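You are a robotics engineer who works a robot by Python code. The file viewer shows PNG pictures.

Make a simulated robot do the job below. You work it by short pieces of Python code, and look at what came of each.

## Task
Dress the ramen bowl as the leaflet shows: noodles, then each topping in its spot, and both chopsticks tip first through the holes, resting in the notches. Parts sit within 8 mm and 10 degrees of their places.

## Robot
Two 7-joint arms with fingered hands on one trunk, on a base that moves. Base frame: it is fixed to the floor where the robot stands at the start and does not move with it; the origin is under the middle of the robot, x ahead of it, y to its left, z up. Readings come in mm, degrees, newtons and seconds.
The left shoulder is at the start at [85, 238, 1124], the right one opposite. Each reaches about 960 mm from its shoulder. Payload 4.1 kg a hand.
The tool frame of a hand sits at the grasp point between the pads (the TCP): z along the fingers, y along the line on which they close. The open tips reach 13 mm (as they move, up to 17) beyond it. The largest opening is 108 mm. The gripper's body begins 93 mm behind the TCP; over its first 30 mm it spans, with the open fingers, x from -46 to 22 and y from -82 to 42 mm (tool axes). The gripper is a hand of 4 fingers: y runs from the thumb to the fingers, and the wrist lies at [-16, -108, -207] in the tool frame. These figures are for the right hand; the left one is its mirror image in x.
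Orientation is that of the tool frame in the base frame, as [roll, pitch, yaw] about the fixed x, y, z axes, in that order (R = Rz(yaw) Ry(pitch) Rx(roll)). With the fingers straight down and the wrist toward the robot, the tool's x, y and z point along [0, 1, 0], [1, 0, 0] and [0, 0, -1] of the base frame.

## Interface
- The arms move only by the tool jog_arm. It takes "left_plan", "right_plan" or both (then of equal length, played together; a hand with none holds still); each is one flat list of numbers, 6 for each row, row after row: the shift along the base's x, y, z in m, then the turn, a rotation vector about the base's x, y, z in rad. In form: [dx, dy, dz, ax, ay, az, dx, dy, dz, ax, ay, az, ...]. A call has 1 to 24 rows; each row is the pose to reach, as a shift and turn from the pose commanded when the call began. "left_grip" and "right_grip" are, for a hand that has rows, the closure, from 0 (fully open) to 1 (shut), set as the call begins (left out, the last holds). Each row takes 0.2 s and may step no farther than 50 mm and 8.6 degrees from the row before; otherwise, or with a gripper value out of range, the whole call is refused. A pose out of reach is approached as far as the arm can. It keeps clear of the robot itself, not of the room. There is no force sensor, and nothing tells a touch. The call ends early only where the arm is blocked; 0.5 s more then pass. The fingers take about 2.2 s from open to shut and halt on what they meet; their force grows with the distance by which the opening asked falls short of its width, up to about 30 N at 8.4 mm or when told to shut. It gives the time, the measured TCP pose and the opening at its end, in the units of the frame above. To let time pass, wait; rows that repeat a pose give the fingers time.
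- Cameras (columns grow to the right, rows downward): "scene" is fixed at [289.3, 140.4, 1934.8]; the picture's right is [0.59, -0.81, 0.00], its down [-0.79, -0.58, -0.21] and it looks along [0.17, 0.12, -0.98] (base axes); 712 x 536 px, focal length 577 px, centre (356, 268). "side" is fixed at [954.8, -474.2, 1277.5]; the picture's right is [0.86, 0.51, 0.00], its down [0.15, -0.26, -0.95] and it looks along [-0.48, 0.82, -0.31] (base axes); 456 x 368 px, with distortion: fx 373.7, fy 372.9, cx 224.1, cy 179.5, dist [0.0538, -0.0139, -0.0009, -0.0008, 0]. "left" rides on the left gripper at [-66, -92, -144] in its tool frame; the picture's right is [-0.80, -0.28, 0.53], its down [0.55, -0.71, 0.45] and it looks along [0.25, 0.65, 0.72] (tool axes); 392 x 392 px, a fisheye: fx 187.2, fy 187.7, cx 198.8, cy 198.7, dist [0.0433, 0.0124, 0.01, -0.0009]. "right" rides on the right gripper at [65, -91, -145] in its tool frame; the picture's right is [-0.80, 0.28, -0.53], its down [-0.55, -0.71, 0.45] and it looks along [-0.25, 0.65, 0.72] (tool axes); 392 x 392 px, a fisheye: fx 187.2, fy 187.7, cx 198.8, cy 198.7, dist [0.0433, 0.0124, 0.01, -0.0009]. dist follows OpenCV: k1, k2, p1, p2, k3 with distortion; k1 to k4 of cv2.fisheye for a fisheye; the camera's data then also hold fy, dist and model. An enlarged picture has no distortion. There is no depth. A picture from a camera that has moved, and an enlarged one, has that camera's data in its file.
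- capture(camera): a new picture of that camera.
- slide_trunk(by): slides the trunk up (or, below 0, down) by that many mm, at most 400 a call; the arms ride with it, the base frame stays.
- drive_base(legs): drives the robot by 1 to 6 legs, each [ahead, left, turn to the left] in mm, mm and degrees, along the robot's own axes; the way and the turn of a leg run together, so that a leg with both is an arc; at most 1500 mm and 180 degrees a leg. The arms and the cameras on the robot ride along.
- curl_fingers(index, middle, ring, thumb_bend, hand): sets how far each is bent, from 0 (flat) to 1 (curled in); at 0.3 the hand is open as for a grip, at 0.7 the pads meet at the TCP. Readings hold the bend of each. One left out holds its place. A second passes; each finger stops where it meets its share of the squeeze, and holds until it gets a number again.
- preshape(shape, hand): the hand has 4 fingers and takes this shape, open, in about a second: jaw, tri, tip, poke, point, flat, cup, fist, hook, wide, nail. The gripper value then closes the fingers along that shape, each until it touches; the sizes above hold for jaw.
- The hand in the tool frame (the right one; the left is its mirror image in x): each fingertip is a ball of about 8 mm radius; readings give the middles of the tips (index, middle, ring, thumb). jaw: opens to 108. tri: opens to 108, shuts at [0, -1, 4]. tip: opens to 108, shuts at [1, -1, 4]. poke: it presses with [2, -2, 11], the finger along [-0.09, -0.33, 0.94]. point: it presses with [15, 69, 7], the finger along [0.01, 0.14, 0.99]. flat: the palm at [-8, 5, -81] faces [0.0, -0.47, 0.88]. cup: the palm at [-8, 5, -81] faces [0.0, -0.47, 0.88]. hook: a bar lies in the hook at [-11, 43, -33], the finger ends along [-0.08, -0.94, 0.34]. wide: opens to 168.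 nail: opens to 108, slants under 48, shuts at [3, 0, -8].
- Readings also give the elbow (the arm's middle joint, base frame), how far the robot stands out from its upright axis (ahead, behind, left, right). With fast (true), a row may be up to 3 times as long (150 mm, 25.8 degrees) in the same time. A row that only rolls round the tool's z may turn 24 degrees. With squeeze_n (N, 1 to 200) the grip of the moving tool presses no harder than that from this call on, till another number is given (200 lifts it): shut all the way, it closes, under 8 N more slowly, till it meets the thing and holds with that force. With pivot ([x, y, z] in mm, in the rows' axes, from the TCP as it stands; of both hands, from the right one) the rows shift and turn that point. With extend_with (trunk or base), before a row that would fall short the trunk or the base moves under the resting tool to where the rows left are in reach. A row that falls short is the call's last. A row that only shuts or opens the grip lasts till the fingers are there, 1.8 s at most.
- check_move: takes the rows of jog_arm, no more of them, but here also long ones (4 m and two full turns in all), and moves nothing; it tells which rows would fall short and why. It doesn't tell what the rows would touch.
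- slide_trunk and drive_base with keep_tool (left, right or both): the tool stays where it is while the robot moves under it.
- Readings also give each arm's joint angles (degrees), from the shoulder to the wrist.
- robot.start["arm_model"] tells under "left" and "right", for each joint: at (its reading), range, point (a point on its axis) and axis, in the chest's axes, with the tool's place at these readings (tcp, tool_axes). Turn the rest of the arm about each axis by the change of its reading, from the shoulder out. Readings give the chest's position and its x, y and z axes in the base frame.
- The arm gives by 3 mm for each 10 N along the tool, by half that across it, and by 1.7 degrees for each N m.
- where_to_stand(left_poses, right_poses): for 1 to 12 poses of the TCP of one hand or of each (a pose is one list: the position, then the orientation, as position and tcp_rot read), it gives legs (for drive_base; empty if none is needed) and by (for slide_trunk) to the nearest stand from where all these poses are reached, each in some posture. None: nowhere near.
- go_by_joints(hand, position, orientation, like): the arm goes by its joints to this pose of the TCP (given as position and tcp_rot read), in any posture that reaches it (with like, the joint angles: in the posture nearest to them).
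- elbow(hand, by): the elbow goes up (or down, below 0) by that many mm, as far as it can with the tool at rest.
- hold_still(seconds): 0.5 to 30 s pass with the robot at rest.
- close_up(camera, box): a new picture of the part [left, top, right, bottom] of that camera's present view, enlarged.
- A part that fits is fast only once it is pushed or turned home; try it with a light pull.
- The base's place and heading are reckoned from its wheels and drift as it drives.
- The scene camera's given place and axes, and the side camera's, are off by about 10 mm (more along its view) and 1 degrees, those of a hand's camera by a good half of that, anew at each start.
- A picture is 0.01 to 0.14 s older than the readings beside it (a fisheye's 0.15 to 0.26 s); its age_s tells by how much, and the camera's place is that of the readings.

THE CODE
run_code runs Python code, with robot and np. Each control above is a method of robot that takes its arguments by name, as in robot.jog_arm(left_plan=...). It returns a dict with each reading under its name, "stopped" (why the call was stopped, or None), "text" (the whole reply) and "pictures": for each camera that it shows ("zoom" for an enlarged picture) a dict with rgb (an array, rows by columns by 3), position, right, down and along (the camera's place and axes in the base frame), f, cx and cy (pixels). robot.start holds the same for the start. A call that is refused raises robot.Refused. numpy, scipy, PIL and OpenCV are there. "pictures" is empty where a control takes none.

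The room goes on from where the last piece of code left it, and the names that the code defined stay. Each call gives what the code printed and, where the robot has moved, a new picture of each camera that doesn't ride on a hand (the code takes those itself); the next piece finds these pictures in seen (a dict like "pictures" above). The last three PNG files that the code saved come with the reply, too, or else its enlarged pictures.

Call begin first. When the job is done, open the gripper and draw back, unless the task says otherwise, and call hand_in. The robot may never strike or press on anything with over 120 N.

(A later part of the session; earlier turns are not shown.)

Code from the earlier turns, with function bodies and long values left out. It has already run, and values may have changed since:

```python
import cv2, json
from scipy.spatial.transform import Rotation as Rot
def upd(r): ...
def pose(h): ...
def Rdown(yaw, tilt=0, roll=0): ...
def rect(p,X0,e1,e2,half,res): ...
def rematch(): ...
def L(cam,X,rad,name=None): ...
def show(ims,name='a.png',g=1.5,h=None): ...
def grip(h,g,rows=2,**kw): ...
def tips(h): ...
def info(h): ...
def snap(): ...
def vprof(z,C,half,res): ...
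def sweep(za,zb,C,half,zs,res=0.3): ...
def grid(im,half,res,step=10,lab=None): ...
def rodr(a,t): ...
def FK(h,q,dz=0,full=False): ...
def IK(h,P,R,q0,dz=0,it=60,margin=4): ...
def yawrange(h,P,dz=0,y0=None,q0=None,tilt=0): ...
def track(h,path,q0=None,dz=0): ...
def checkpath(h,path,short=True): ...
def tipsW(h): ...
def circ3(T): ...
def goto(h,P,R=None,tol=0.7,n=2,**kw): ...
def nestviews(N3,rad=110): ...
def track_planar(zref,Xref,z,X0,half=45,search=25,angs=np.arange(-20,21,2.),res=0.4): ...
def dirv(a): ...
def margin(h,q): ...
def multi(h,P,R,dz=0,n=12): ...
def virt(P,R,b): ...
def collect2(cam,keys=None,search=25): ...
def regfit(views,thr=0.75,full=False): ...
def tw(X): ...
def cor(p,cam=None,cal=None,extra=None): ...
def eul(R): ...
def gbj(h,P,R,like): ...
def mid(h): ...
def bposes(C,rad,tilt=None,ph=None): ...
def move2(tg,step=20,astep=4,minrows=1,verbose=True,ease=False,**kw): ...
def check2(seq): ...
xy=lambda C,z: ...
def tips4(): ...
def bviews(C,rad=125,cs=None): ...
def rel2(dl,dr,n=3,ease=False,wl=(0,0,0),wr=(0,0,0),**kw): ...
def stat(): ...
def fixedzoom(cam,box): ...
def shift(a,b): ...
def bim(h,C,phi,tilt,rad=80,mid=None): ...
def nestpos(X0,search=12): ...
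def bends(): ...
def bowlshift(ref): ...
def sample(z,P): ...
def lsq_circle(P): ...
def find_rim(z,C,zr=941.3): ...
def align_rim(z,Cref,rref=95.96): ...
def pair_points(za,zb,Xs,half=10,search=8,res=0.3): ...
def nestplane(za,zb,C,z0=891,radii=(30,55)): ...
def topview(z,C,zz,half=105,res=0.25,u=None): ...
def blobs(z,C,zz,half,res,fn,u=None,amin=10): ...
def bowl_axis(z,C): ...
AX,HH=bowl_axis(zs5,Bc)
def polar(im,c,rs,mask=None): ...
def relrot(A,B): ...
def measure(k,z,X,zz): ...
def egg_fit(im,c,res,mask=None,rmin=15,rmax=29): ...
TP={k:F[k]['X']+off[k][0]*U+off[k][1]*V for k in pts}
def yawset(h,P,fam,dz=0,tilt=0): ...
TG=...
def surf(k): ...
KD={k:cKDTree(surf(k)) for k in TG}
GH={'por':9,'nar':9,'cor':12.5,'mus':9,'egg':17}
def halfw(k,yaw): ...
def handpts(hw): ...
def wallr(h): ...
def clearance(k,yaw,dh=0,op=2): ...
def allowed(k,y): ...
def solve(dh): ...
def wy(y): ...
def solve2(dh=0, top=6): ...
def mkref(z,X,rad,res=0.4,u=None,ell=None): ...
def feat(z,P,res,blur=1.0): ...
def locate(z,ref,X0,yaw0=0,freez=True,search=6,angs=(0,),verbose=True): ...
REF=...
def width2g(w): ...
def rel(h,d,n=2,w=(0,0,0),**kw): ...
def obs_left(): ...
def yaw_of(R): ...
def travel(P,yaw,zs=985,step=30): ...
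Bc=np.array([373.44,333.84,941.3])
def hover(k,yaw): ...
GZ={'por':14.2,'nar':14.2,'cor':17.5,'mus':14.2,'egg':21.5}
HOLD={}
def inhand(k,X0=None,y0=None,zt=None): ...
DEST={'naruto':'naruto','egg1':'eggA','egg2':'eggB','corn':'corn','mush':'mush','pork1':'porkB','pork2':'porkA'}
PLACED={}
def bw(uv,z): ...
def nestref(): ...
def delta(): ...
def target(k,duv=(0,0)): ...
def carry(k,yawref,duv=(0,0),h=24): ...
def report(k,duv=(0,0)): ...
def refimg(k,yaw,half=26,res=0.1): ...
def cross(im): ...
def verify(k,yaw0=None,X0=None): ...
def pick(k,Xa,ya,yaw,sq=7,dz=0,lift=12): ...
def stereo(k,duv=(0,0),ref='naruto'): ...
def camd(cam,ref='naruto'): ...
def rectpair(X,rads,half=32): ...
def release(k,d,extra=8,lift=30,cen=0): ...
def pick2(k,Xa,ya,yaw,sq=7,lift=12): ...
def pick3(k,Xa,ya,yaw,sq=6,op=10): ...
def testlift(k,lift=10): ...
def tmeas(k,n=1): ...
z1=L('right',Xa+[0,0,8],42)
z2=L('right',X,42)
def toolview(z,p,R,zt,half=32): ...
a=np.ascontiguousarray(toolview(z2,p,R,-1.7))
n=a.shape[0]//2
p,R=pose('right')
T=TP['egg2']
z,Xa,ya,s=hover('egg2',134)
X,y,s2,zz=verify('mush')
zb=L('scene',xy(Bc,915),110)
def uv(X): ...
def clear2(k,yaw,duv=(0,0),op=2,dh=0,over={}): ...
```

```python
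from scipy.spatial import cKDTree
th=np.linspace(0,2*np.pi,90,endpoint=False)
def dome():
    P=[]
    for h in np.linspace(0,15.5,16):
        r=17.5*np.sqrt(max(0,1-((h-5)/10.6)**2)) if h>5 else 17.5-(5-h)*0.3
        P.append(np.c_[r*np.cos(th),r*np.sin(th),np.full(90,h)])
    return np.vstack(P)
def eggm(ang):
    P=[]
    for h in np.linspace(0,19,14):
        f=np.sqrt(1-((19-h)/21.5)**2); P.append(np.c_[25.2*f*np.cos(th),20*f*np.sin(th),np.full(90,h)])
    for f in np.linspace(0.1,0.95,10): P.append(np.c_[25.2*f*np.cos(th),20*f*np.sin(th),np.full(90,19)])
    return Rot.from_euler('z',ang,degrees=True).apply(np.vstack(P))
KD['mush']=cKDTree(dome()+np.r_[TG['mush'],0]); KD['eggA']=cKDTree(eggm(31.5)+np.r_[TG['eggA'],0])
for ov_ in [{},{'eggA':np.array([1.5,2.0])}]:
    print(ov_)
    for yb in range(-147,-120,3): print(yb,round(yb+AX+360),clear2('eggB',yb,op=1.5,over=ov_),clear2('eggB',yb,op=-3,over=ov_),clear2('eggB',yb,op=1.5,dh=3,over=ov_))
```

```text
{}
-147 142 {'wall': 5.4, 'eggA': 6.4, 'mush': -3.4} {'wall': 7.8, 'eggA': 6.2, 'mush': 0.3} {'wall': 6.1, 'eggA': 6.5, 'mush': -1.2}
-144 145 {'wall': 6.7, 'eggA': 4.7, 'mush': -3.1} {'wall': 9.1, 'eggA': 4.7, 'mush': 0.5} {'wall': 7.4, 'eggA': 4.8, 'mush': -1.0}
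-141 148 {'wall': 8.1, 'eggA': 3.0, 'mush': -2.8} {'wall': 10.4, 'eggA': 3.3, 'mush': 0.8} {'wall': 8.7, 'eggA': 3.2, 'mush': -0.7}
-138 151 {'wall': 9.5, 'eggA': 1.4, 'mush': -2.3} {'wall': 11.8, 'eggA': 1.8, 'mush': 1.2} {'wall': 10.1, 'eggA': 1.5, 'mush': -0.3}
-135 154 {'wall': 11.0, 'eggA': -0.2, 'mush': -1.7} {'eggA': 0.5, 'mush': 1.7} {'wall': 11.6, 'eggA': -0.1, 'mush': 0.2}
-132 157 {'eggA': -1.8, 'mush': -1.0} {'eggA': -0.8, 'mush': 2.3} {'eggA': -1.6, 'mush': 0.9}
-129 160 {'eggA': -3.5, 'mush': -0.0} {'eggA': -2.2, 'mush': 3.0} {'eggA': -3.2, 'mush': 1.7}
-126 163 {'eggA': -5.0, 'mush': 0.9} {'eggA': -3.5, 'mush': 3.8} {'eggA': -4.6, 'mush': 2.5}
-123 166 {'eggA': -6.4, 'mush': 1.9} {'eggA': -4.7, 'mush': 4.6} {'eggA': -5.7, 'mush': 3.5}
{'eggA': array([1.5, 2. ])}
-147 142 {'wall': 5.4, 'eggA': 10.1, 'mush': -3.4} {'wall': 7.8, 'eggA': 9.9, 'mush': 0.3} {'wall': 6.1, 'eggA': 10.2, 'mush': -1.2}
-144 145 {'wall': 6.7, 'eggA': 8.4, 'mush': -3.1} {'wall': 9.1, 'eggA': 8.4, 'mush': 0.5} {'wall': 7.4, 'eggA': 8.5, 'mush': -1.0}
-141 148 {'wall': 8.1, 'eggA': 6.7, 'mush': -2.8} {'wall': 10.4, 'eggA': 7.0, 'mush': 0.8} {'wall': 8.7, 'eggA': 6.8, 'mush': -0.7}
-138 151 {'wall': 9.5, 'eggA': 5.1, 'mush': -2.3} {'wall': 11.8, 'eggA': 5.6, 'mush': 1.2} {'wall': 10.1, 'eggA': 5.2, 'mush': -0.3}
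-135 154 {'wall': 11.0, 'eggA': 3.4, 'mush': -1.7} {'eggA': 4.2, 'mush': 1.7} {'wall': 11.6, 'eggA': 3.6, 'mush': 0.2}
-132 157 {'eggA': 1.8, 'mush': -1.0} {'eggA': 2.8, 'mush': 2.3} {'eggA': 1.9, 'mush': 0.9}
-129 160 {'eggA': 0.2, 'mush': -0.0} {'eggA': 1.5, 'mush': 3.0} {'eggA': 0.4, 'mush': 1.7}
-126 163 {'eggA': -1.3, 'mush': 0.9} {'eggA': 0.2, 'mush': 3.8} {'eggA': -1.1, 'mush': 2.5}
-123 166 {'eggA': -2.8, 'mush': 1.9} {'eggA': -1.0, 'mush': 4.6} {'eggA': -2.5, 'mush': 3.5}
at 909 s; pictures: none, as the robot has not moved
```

```python
out=[]
for du in np.arange(-3,3.1,0.5):
  for dv in np.arange(-3,3.1,0.5):
    if np.hypot(du,dv)>3.3: continue
    for yb in range(-147,-120,3):
        c=clear2('eggB',yb,(du,dv),op=1.0); c2=clear2('eggB',yb,(du,dv),op=-3)
        out.append((min(c.values()),min(c2.values()),du,dv,yb,c,c2))
out.sort(key=lambda t:-(t[0]+t[1]))
for o in out[:8]: print(o)
print('regrasp A'); PL=PLACED.copy(); del PLACED['egg1']
for yb in list(range(70,160,5))+list(range(-110,-20,5)):
    c=clear2('eggA',yb,(3.3,-1),op=3); c2=clear2('eggA',yb,(0.5,2),op=1.5)
    if min(c.values())>-2: print(yb,round(yb+AX),c,c2)
PLACED.update(PL)
```

```text
(0.9, 3.0, np.float64(3.0), np.float64(-1.0), -135, {'wall': 8.4, 'eggA': 2.4, 'mush': 0.9}, {'wall': 10.3, 'eggA': 3.0, 'mush': 4.0})
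(0.4, 3.5, np.float64(3.0), np.float64(0.0), -138, {'wall': 6.8, 'eggA': 3.3, 'mush': 0.4}, {'wall': 8.9, 'eggA': 3.5, 'mush': 3.7})
(0.3, 3.5, np.float64(3.0), np.float64(-0.5), -138, {'wall': 6.9, 'eggA': 3.7, 'mush': 0.3}, {'wall': 8.9, 'eggA': 3.9, 'mush': 3.5})
(0.2, 3.5, np.float64(3.0), np.float64(1.0), -141, {'wall': 5.4, 'eggA': 4.2, 'mush': 0.2}, {'wall': 7.4, 'eggA': 4.2, 'mush': 3.5})
(0.5, 3.1, np.float64(3.0), np.float64(0.5), -138, {'wall': 6.8, 'eggA': 3.0, 'mush': 0.5}, {'wall': 8.8, 'eggA': 3.1, 'mush': 3.8})
(0.3, 3.3, np.float64(2.5), np.float64(-2.0), -135, {'wall': 9.0, 'eggA': 2.9, 'mush': 0.3}, {'wall': 10.9, 'eggA': 3.5, 'mush': 3.3})
(0.4, 3.1, np.float64(2.5), np.float64(-1.5), -135, {'wall': 8.9, 'eggA': 2.5, 'mush': 0.4}, {'wall': 10.9, 'eggA': 3.1, 'mush': 3.4})
(0.2, 3.3, np.float64(3.0), np.float64(-1.0), -138, {'wall': 6.9, 'eggA': 4.1, 'mush': 0.2}, {'wall': 8.9, 'eggA': 4.4, 'mush': 3.3})
regrasp A
100 29 {'wall': -1.2, 'corn': 10.7} {'wall': -0.8, 'corn': 8.4}
105 34 {'wall': -0.3, 'corn': 7.8} {'wall': -0.0, 'corn': 5.6}
110 39 {'wall': 0.8, 'corn': 5.1} {'wall': 0.9, 'corn': 3.0}
115 44 {'wall': 2.1, 'corn': 2.4} {'wall': 2.0, 'corn': 0.4}
120 49 {'wall': 3.5, 'corn': -0.2} {'wall': 3.3, 'corn': -2.2}
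-100 -171 {'wall': -0.3} {'wall': -0.1}
-95 -166 {'wall': 1.9} {'wall': 2.0}
-90 -161 {'wall': 4.2} {'wall': 4.1}
-85 -156 {'wall': 6.7} {'wall': 6.4, 'corn': 10.2}
-80 -151 {'wall': 9.3, 'corn': 9.7} {'wall': 8.8, 'corn': 7.4}
-75 -146 {'wall': 11.9, 'corn': 6.8} {'wall': 11.3, 'corn': 4.6}
-70 -141 {'corn': 4.0} {'corn': 1.9}
-65 -136 {'corn': 1.4} {'corn': -0.6}
-60 -131 {'corn': -1.2} {'corn': -3.2}
at 909 s; pictures: none, as the robot has not moved
```

```python
GZ['egg']=17.3
pick('egg2',xy(Xa,883.0),ya,130,sq=5)
```

```text
right at [379.4  87.7 900.7] err [-0.54  1.13 -0.3 ] rot err [-0.23 -0.19  0.1 ] w 52.7 J [75.8, 72.6, -123.8, 103.0, -34.3, 38.4, 58.8]
right at [379.8  86.8 882.3] err [-0.14  0.23  1.  ] rot err [0.32 0.4  0.1 ] w 52.7 J [72.8, 71.1, -122.7, 100.8, -33.0, 38.2, 56.6]
  locate right [382.45  86.85 883.  ] d [ 1.19 -0.18  0.  ] yaw 0.1 ncc 0.74
right tip w 31.9 bend [0.58, 1.0, 1.0, 0.58] tips [[0.2, 23.0, 4.4], [-8.6, -3.3, -60.7], [-26.7, -5.7, -68.5], [-2.0, -25.0, 3.4]]
right tip w 32.6 bend [0.58, 1.0, 1.0, 0.58] tips [[0.2, 23.0, 4.4], [-8.6, -3.3, -60.7], [-26.7, -5.7, -68.5], [-2.0, -25.0, 3.4]]
  in hand t [-1.99 -0.92 -1.71] y -132.0 ncc 0.66
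at 918 s; pictures: scene, side, a.png, b.png
```

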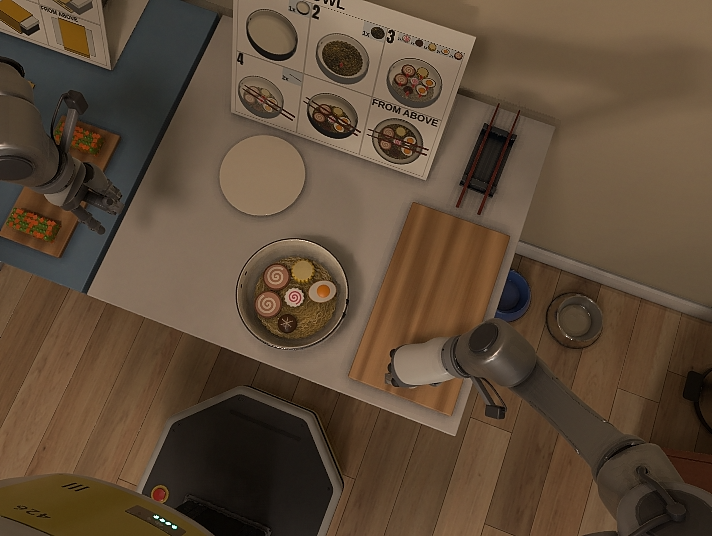

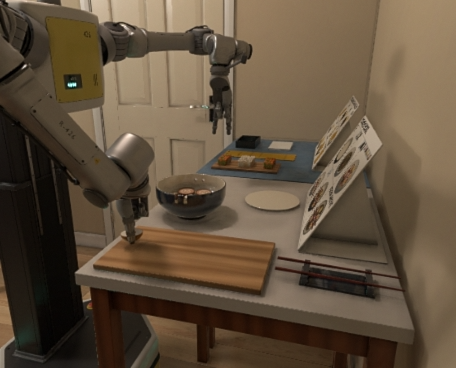

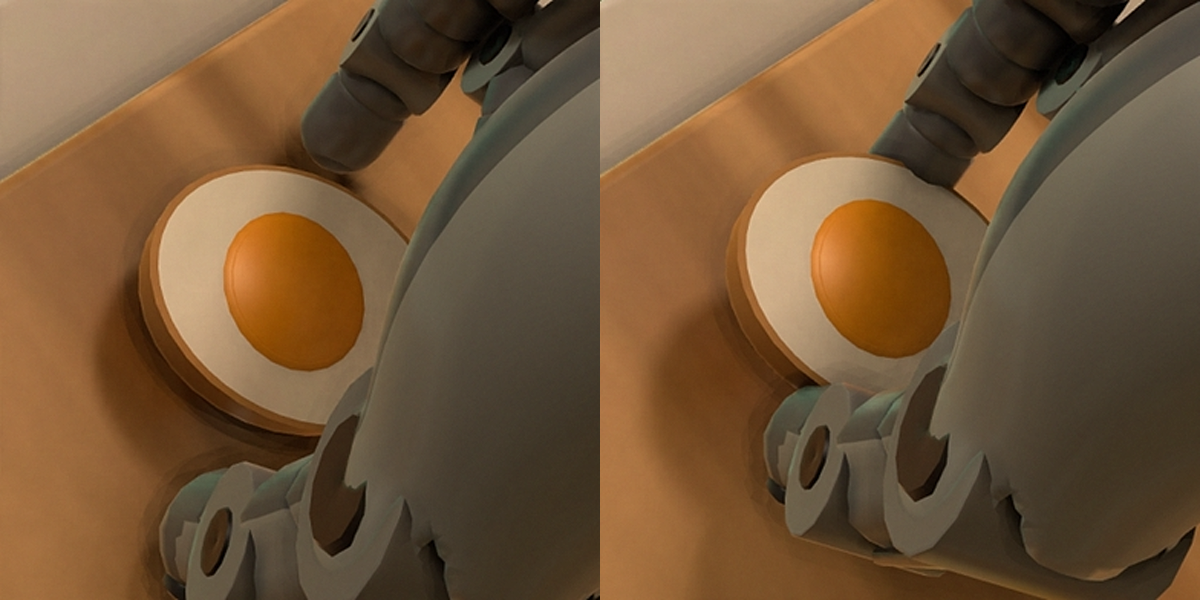

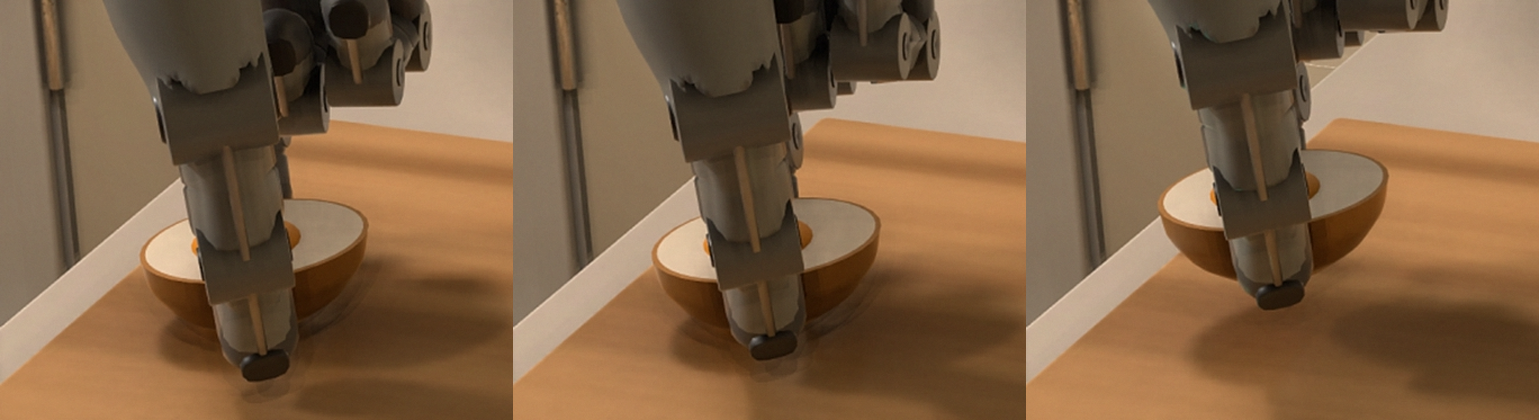

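```python
upd(robot.hold_still(seconds=1.5)); info('right'); inhand('egg2')
k='egg2'; duv=(2.3,-1.0); yaw=155; R=Rdown(yaw); P=target(k,duv)-R.apply(HOLD['t'])
travel(P,yaw,step=20); goto('right',P+[0,0,26],R,step=10,n=0); upd(robot.hold_still(seconds=0.5)); info('right')
e=stereo(k,duv,ref='egg1')
p,R=pose('right'); z=L('right',p-[0,0,15],75); zl=L('left',p-[0,0,15],75); show([z,zl],'a.png',h=750)
```

```text
right tip w 32.6 bend [0.58, 1.0, 1.0, 0.58] tips [[0.2, 23.0, 4.4], [-8.6, -3.3, -60.7], [-26.7, -5.7, -68.5], [-2.0, -25.0, 3.4]]
  in hand t [-2.15 -0.82 -1.72] y -132.5 ncc 0.67
right at [365.2 280.6 935.3] err [ 1.42 -0.68  0.62] rot err [-0.04 -0.09  0.2 ] w 32.0 J [85.6, 45.9, -117.7, 95.9, -38.1, 47.7, 67.5]
right tip w 31.9 bend [0.58, 1.0, 1.0, 0.58] tips [[0.2, 23.0, 4.4], [-8.6, -3.3, -60.7], [-26.7, -5.7, -68.5], [-2.8, -24.0, 3.2]]
   right ref d [0. 0. 0.] ncc 0.79 | X [367.03 281.84 937.02] yaw err -5.0 ncc 0.67
   left ref d [1.55 1.81 1.43] ncc 0.92 | X [365.13 280.35 935.58] yaw err -2.5 ncc 0.40
  stereo [366.   281.99 936.72] miss [0.9, 0.9] to go [ -0.57   0.89 -26.32] tcp [365.2 280.8 935.3]
at 927 s; pictures: scene, side, b.png, a.png
```

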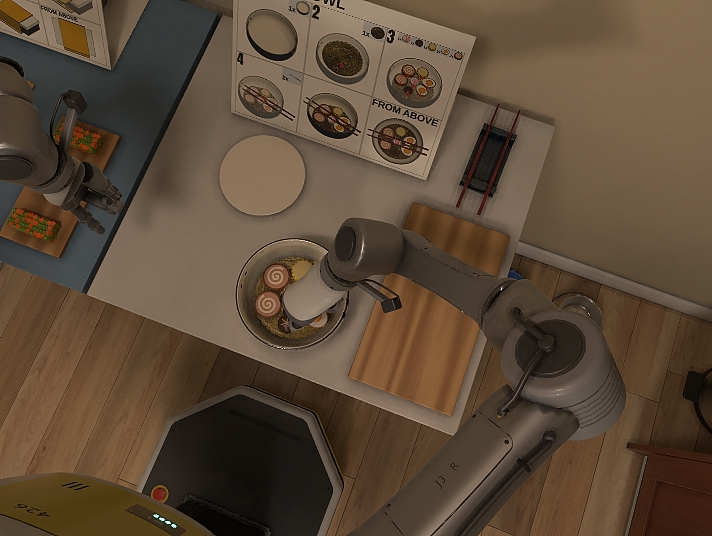

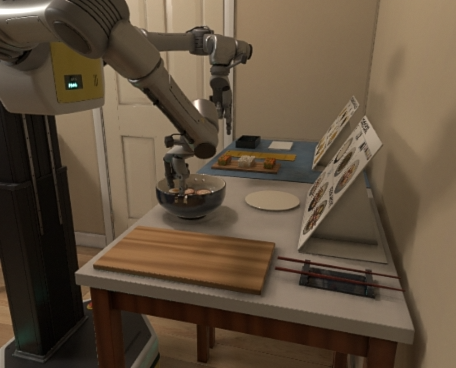

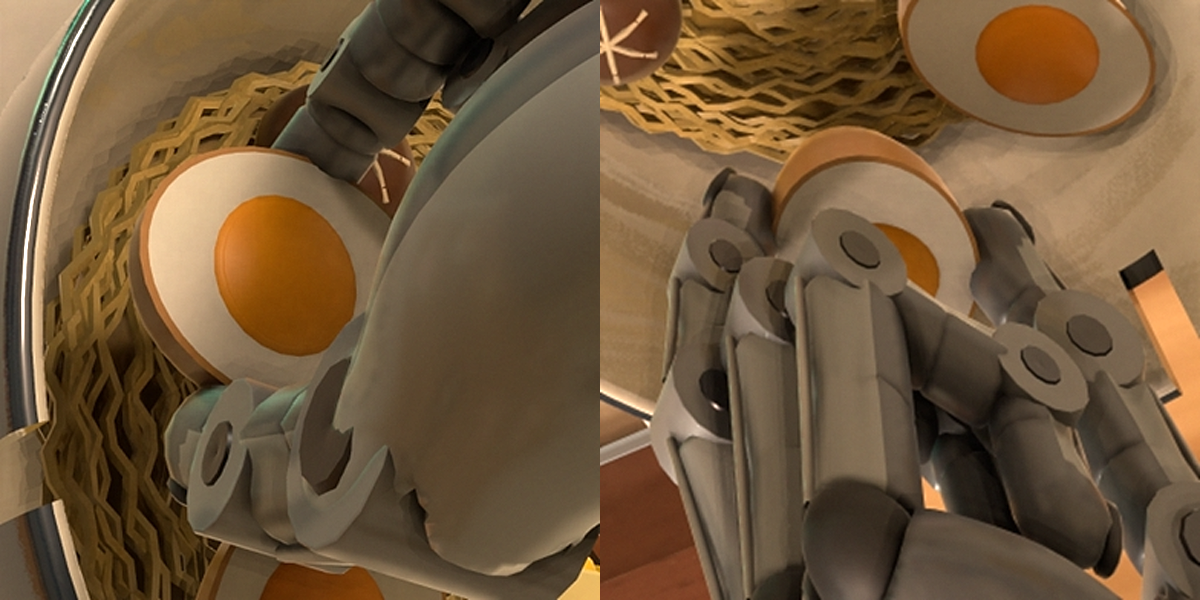

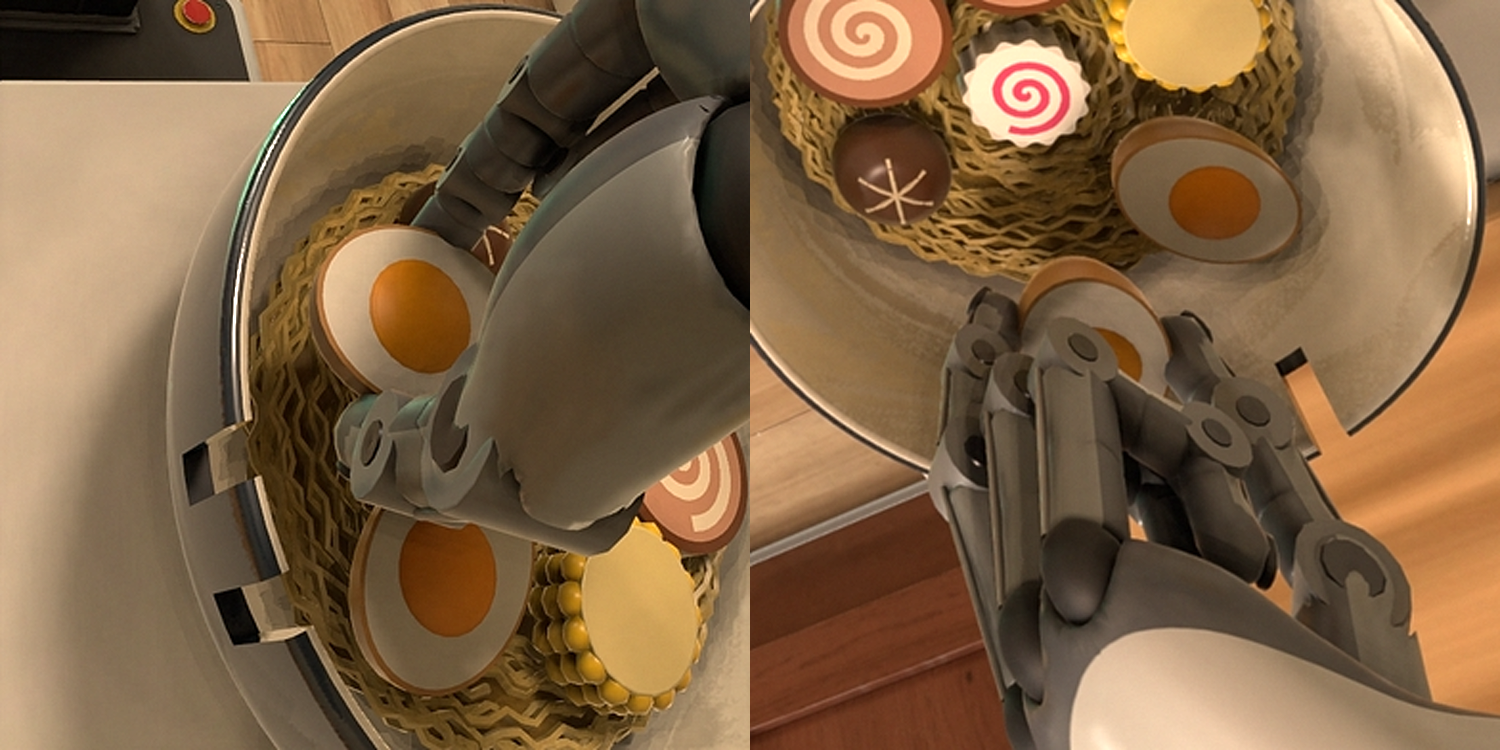

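```python
rel('right',[-0.3,0.7,-12],n=4); upd(robot.hold_still(seconds=0.5)); info('right')
def eggov(X,ang,cams=('right','left','scene'),half=36,ds=None):
    ims=[]
    for cam in cams:
        d=ds[cam]; z=L(cam,X+d,half*1.4); im=np.ascontiguousarray(rect(z,X+d,dirv(ang),dirv(ang+90),half,0.1)); n=im.shape[0]//2
        cv2.ellipse(im,(n,n),(252,200),0,0,360,(0,255,0),1); cv2.line(im,(0,n),(2*n,n),(0,255,0),1); cv2.line(im,(n,0),(n,2*n),(0,255,0),1); ims.append(im)
    show(ims,'a.png',h=640)
P,yy=PLACED['egg1']; zz=L('right',P,36); Xr,_,sr=locate(zz,REF['egg1'],P+[0,0,1.5],yaw0=yy,search=5,freez=False); dR=Xr-P
ds={'right':dR,'left':camd('left'),'scene':np.zeros(3)}
p,R=pose('right'); X=xy(target('egg2',duv),p[2]+1.7-1.5); print(X,p); eggov(X,AX-28.3,ds=ds)
```

```text
right tip w 31.9 bend [0.58, 1.0, 1.0, 0.58] tips [[0.2, 23.0, 4.4], [-8.6, -3.3, -60.7], [-26.7, -5.7, -68.5], [-1.3, -25.3, 2.7]]
  locate right [410.23 298.26 911.9 ] d [1.35 1.35 0.  ] yaw -12.2 ncc 0.53
   left ref d [1.41 1.43 1.04] ncc 0.91
[365.44 282.88 922.4 ] [365.1 281.1 922.2]
at 929 s; pictures: scene, side, a.png
```

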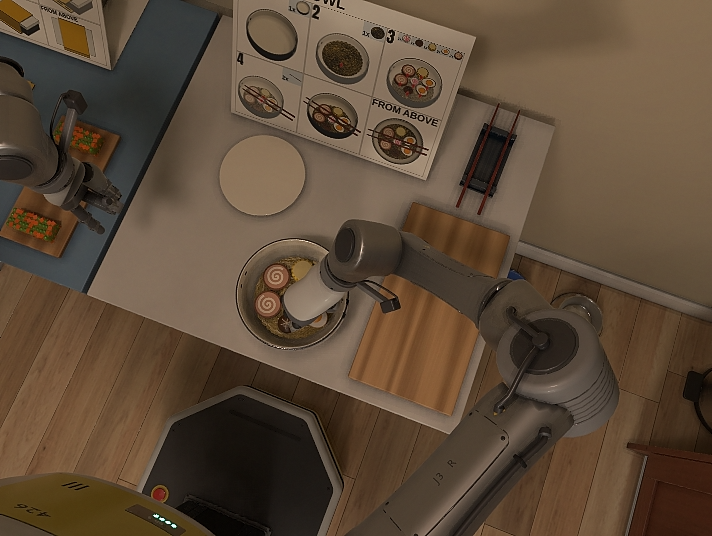

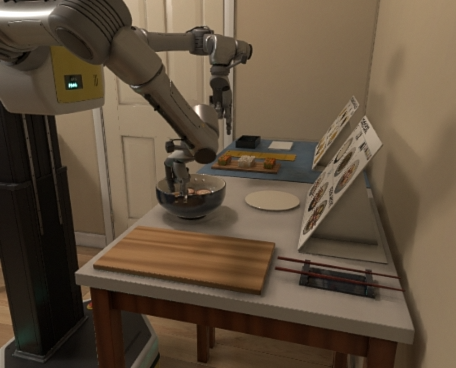

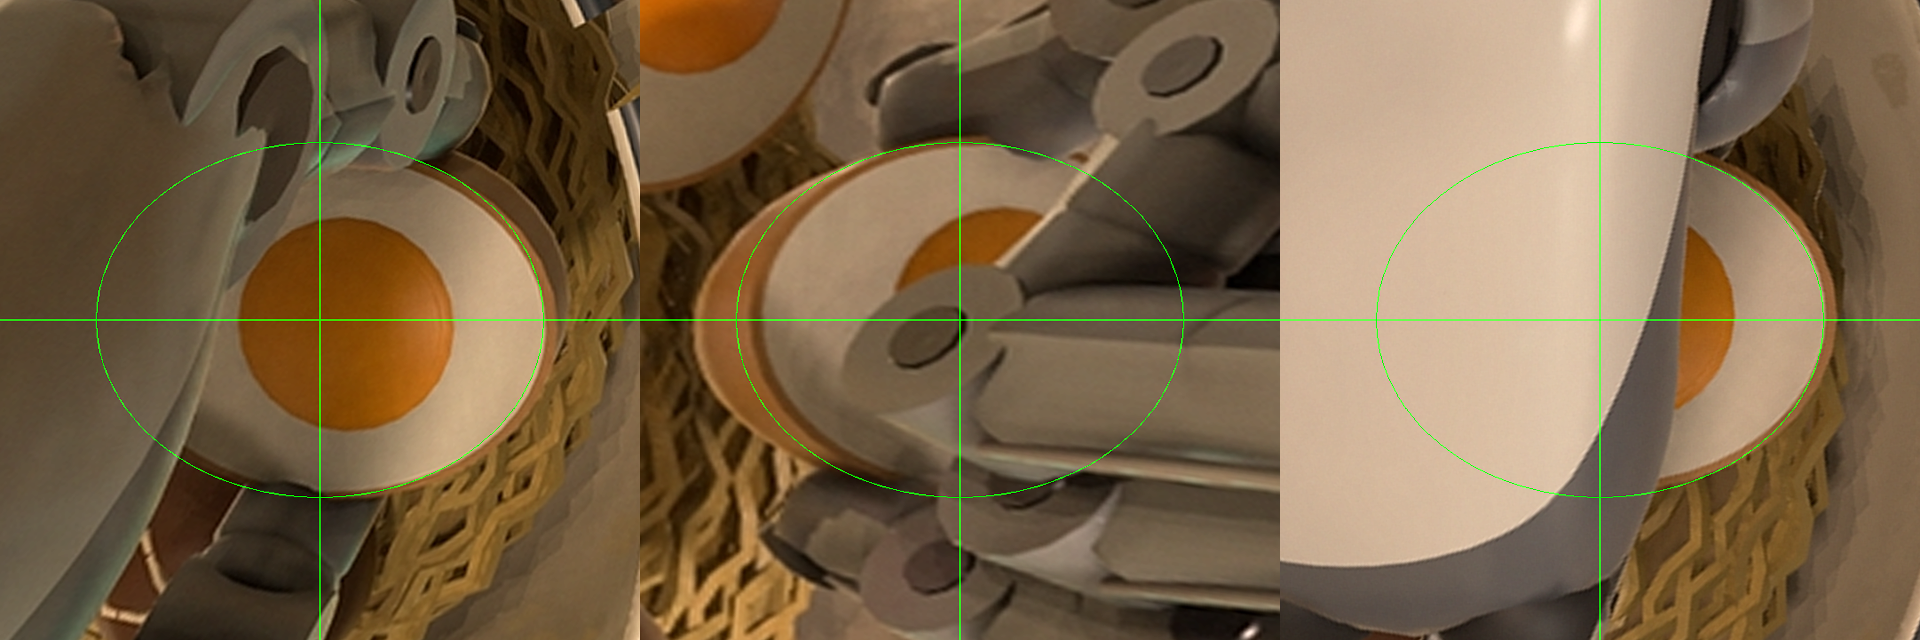

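```python
l0=L('left',target('egg2'),62)
rel('right',-0.8*dirv(AX-28.3)+[0,0,-3],n=1,w=(0,0,np.radians(2))); rel('right',[0,0,-7],n=3); upd(robot.hold_still(seconds=0.5)); info('right'); print(pose('right')[0])
l1=L('left',target('egg2'),62); z=L('right',target('egg2'),62)
show([l0,l1,z],'b.png',h=640)
for k in ['egg1','mush']:
    P,yy=PLACED[k]; zz=L('left',P,36); locate(zz,REF[k],P+ds['left'],yaw0=yy,search=4,freez=False)
```

```text
right tip w 31.7 bend [0.58, 1.0, 1.0, 0.59] tips [[0.2, 23.0, 4.4], [-8.6, -3.3, -60.7], [-26.7, -5.7, -68.5], [-1.9, -23.6, 3.1]]
[364.7 284.4 913.4]
  locate left [410.28 298.09 911.44] d [-0.01 -0.25  0.  ] yaw -10.0 ncc 0.84
  locate left [327.59 317.07 907.94] d [-0.43  0.08  0.  ] yaw 5.7 ncc 0.57
at 931 s; pictures: scene, side, b.png
```

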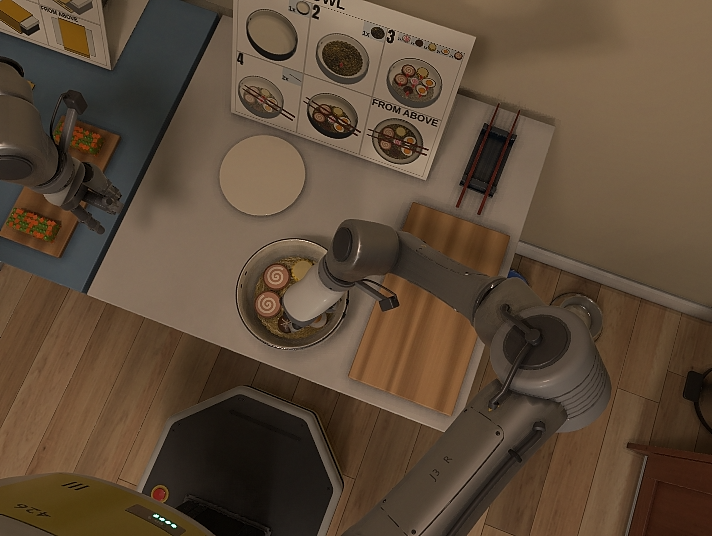

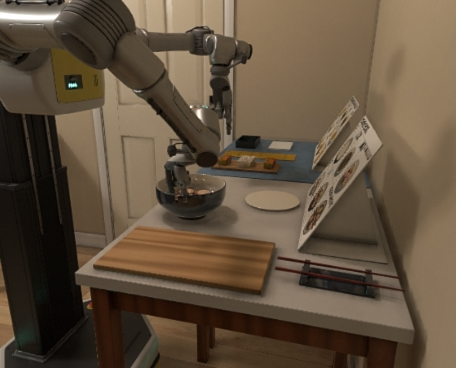

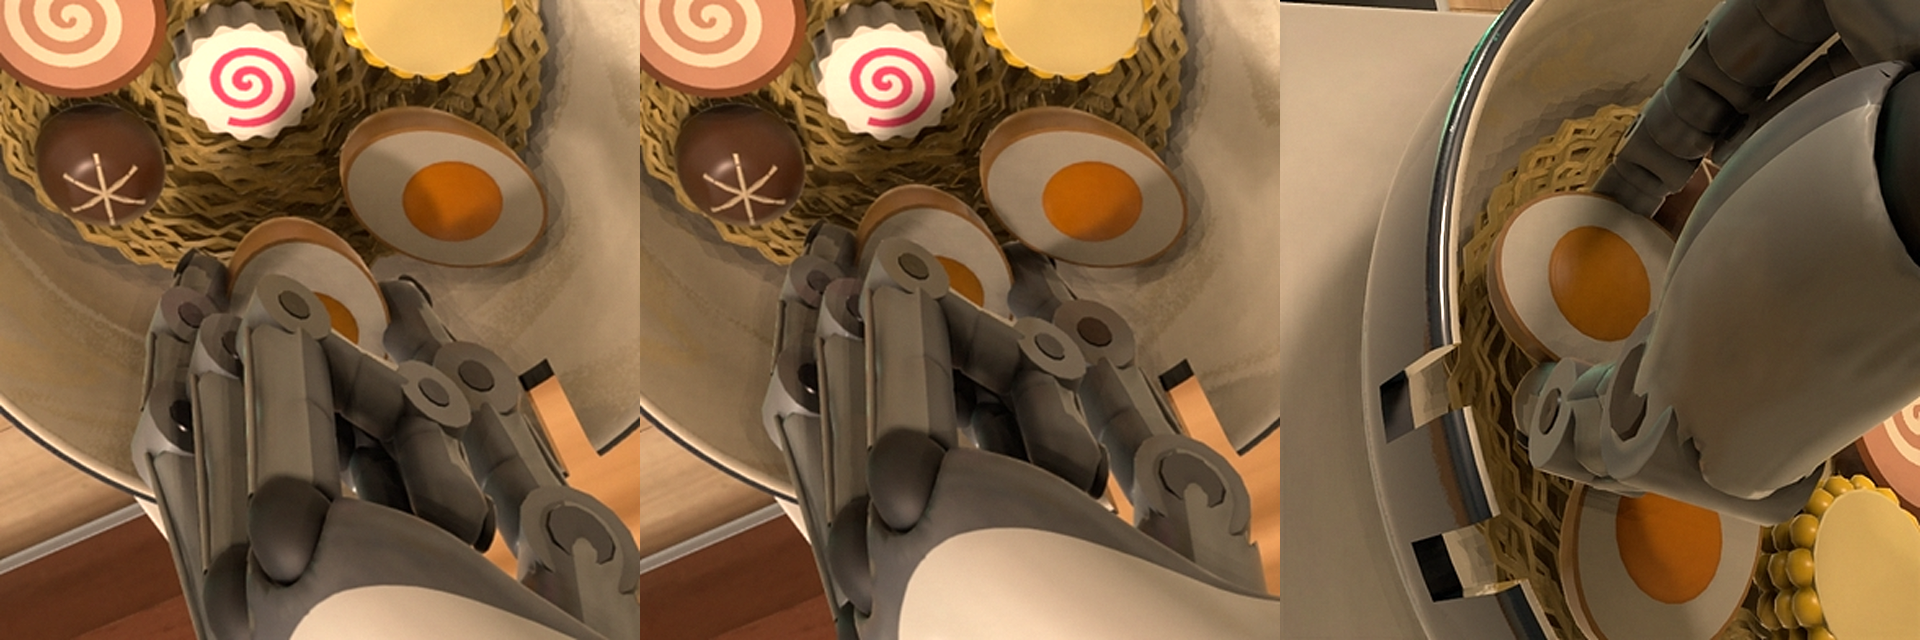

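```python
rel('right',[0,0,-2.3],n=1); upd(robot.hold_still(seconds=0.5)); print(pose('right')[0]); l0=L('left',target('egg2'),62); z0=L('right',target('egg2'),45)
grip('right',width2g(43.5),rows=3); upd(robot.hold_still(seconds=0.7)); info('right')
l1=L('left',target('egg2'),62); z1=L('right',target('egg2'),45)
show([l0,l1],'b.png',h=640); show([z0,z1],'a.png',h=640)
for k in ['egg1','mush']:
    P,yy=PLACED[k]; zz=L('left',P,36); locate(zz,REF[k],P+ds['left'],yaw0=yy,search=4,freez=False)
```

```text
[365.1 283.1 911. ]
right tip w 43.8 bend [0.53, 0.93, 0.95, 0.54] tips [[0.2, 29.6, 3.6], [-9.2, -3.9, -51.0], [-26.8, -7.3, -59.6], [-3.3, -30.6, 2.6]]
  locate left [410.75 298.38 911.44] d [0.46 0.04 0.  ] yaw -7.1 ncc 0.87
  locate left [327.65 317.06 907.94] d [-0.37  0.07  0.  ] yaw 5.7 ncc 0.58
at 935 s; pictures: scene, side, b.png, a.png
```

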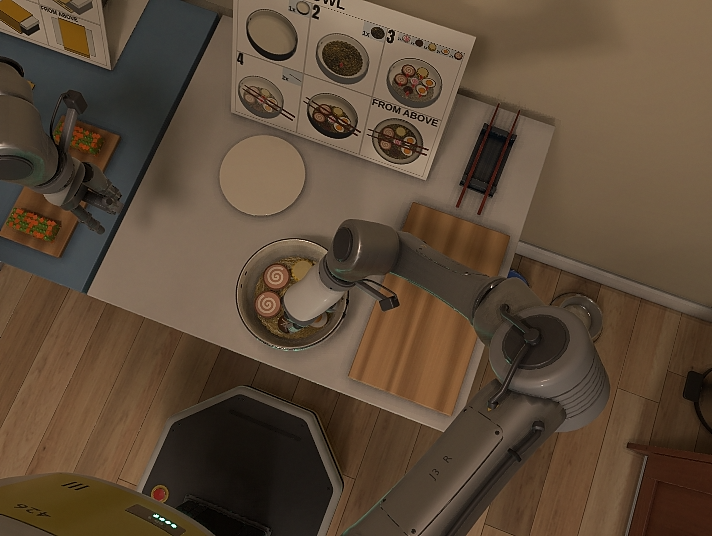

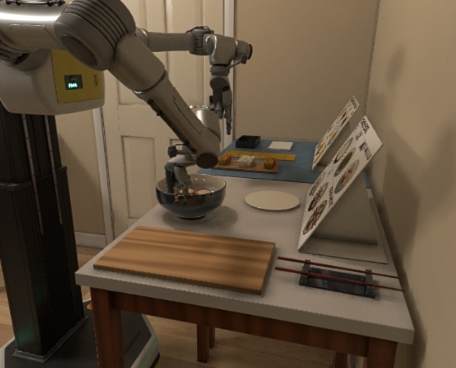

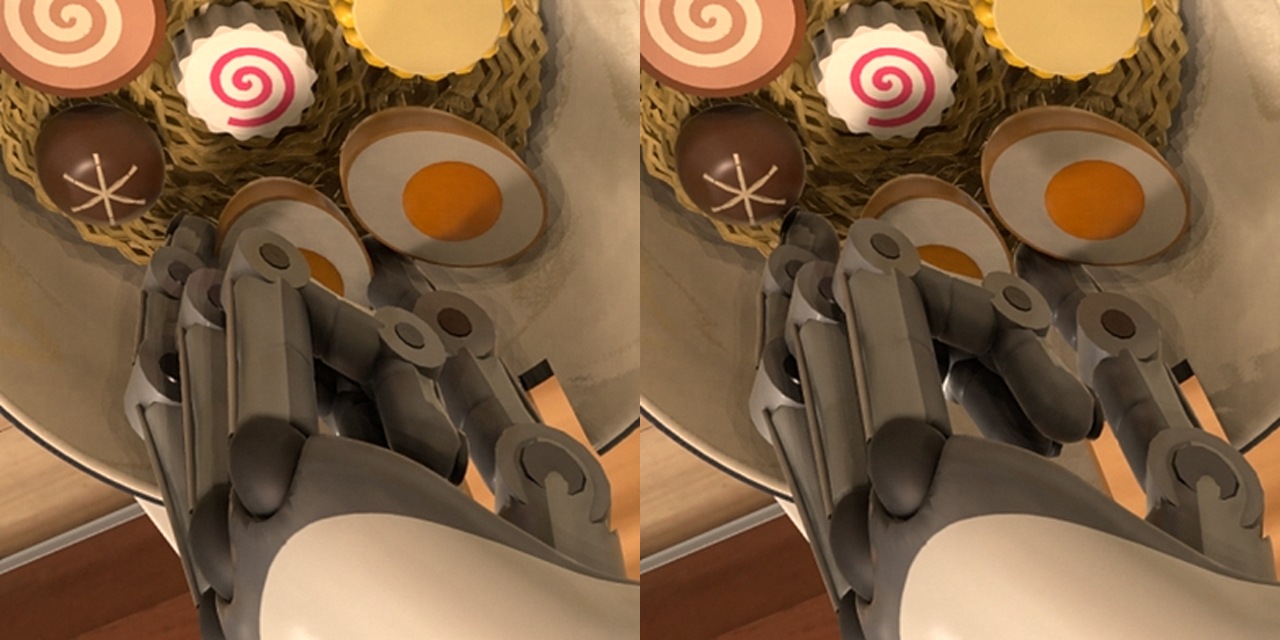

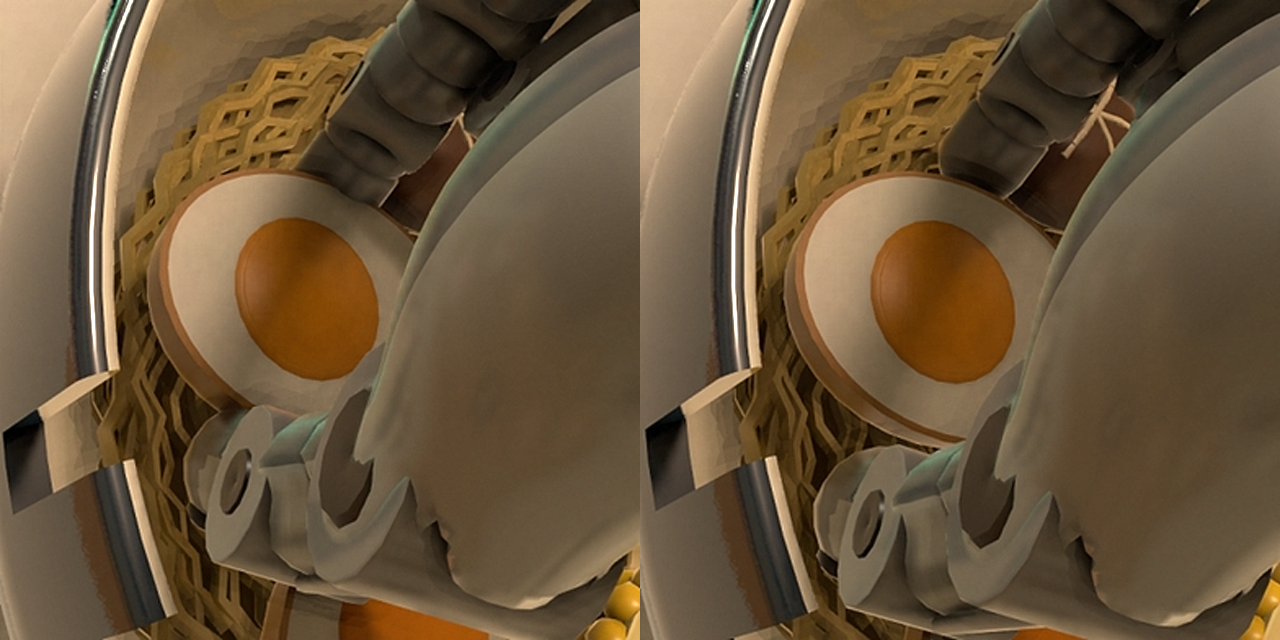

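```python
rel('right',[0,0,16]+1.0*dirv(AX-28.3),n=8); rel('right',[0,0,25],n=4)
travel([520,120,985],134); upd(robot.hold_still(seconds=0.5))
def verall():
    for k in ['egg2','egg1','mush','pork1','pork2','corn','naruto']:
        X,y,s2,zz=verify(k)
        if s2>0.75: PLACED[k]=(X,y)
verall()
zb=L('scene',xy(Bc,915),110); zl=L('left',xy(Bc,915),110)
show([zb,zl],'c.png',h=750)
```

```text
locate scene [366.84 282.89 910.4 ] d [ 1.21 -2.5   0.  ] yaw 25.0 ncc 0.97
   egg2 err u 2.8 v 0.3 turn err 0.3
  locate scene [409.7  297.24 910.4 ] d [ 0.72 -3.22  0.  ] yaw -8.6 ncc 0.97
   egg1 err u 3.3 v -0.4 turn err 3.4
  locate scene [326.61 315.56 906.9 ] d [-1.41  1.22  0.  ] yaw 5.6 ncc 0.80
   mush err u -1.6 v -0.9 turn err 1.5
  locate scene [334.17 364.62 900.7 ] d [0.26 1.75 0.  ] yaw 125.8 ncc 0.99
   pork1 err u -1.6 v 0.8 turn err -0.3
  locate scene [383.87 382.95 900.7 ] d [-0.4   1.72  0.  ] yaw 75.8 ncc 0.99
   pork2 err u -1.8 v 0.2 turn err -0.3
  locate scene [420.3  349.22 908.6 ] d [0.27 1.08 0.  ] yaw 2.5 ncc 0.97
   corn err u -0.9 v 0.6 turn err -1.6
  locate scene [372.61 333.2  900.4 ] d [-0.83 -0.64  0.  ] yaw -39.2 ncc 1.00
   naruto err u 0.3 v -1.0 turn err 0.7
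at 942 s; pictures: scene, side, c.png
```

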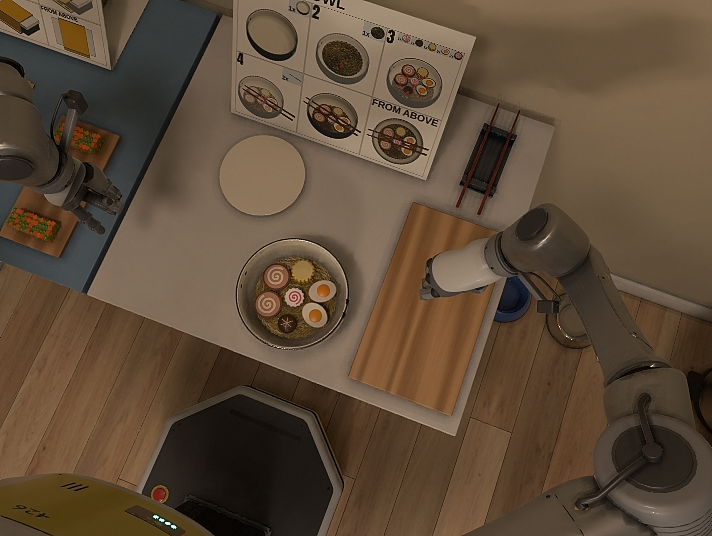

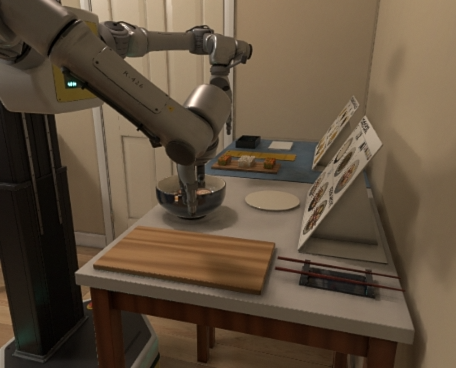

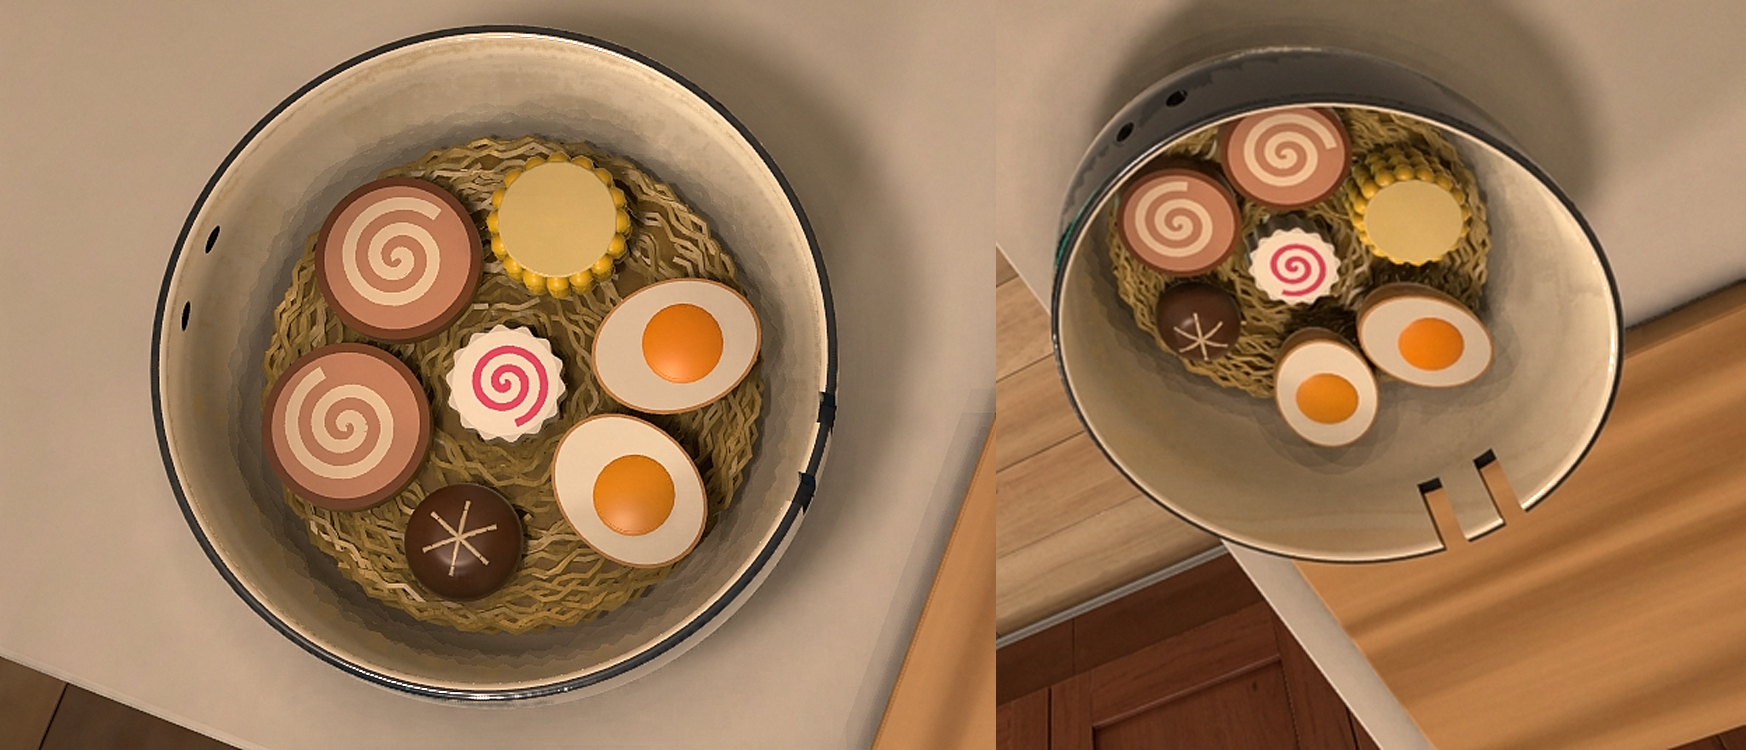

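```python
r=robot.close_up(camera='scene',box=[355,95,445,180]); a=r['pictures']['zoom']
r=robot.close_up(camera='scene',box=[230,60,370,155]); b=r['pictures']['zoom']
show([a,b],'a.png',h=700)
CC=np.array([805,190,880.])
c=L('scene',CC,140); d=L('side',CC,140); show([c,d],'b.png',h=700)
```

```text
at 942 s; pictures: a.png, b.png
```

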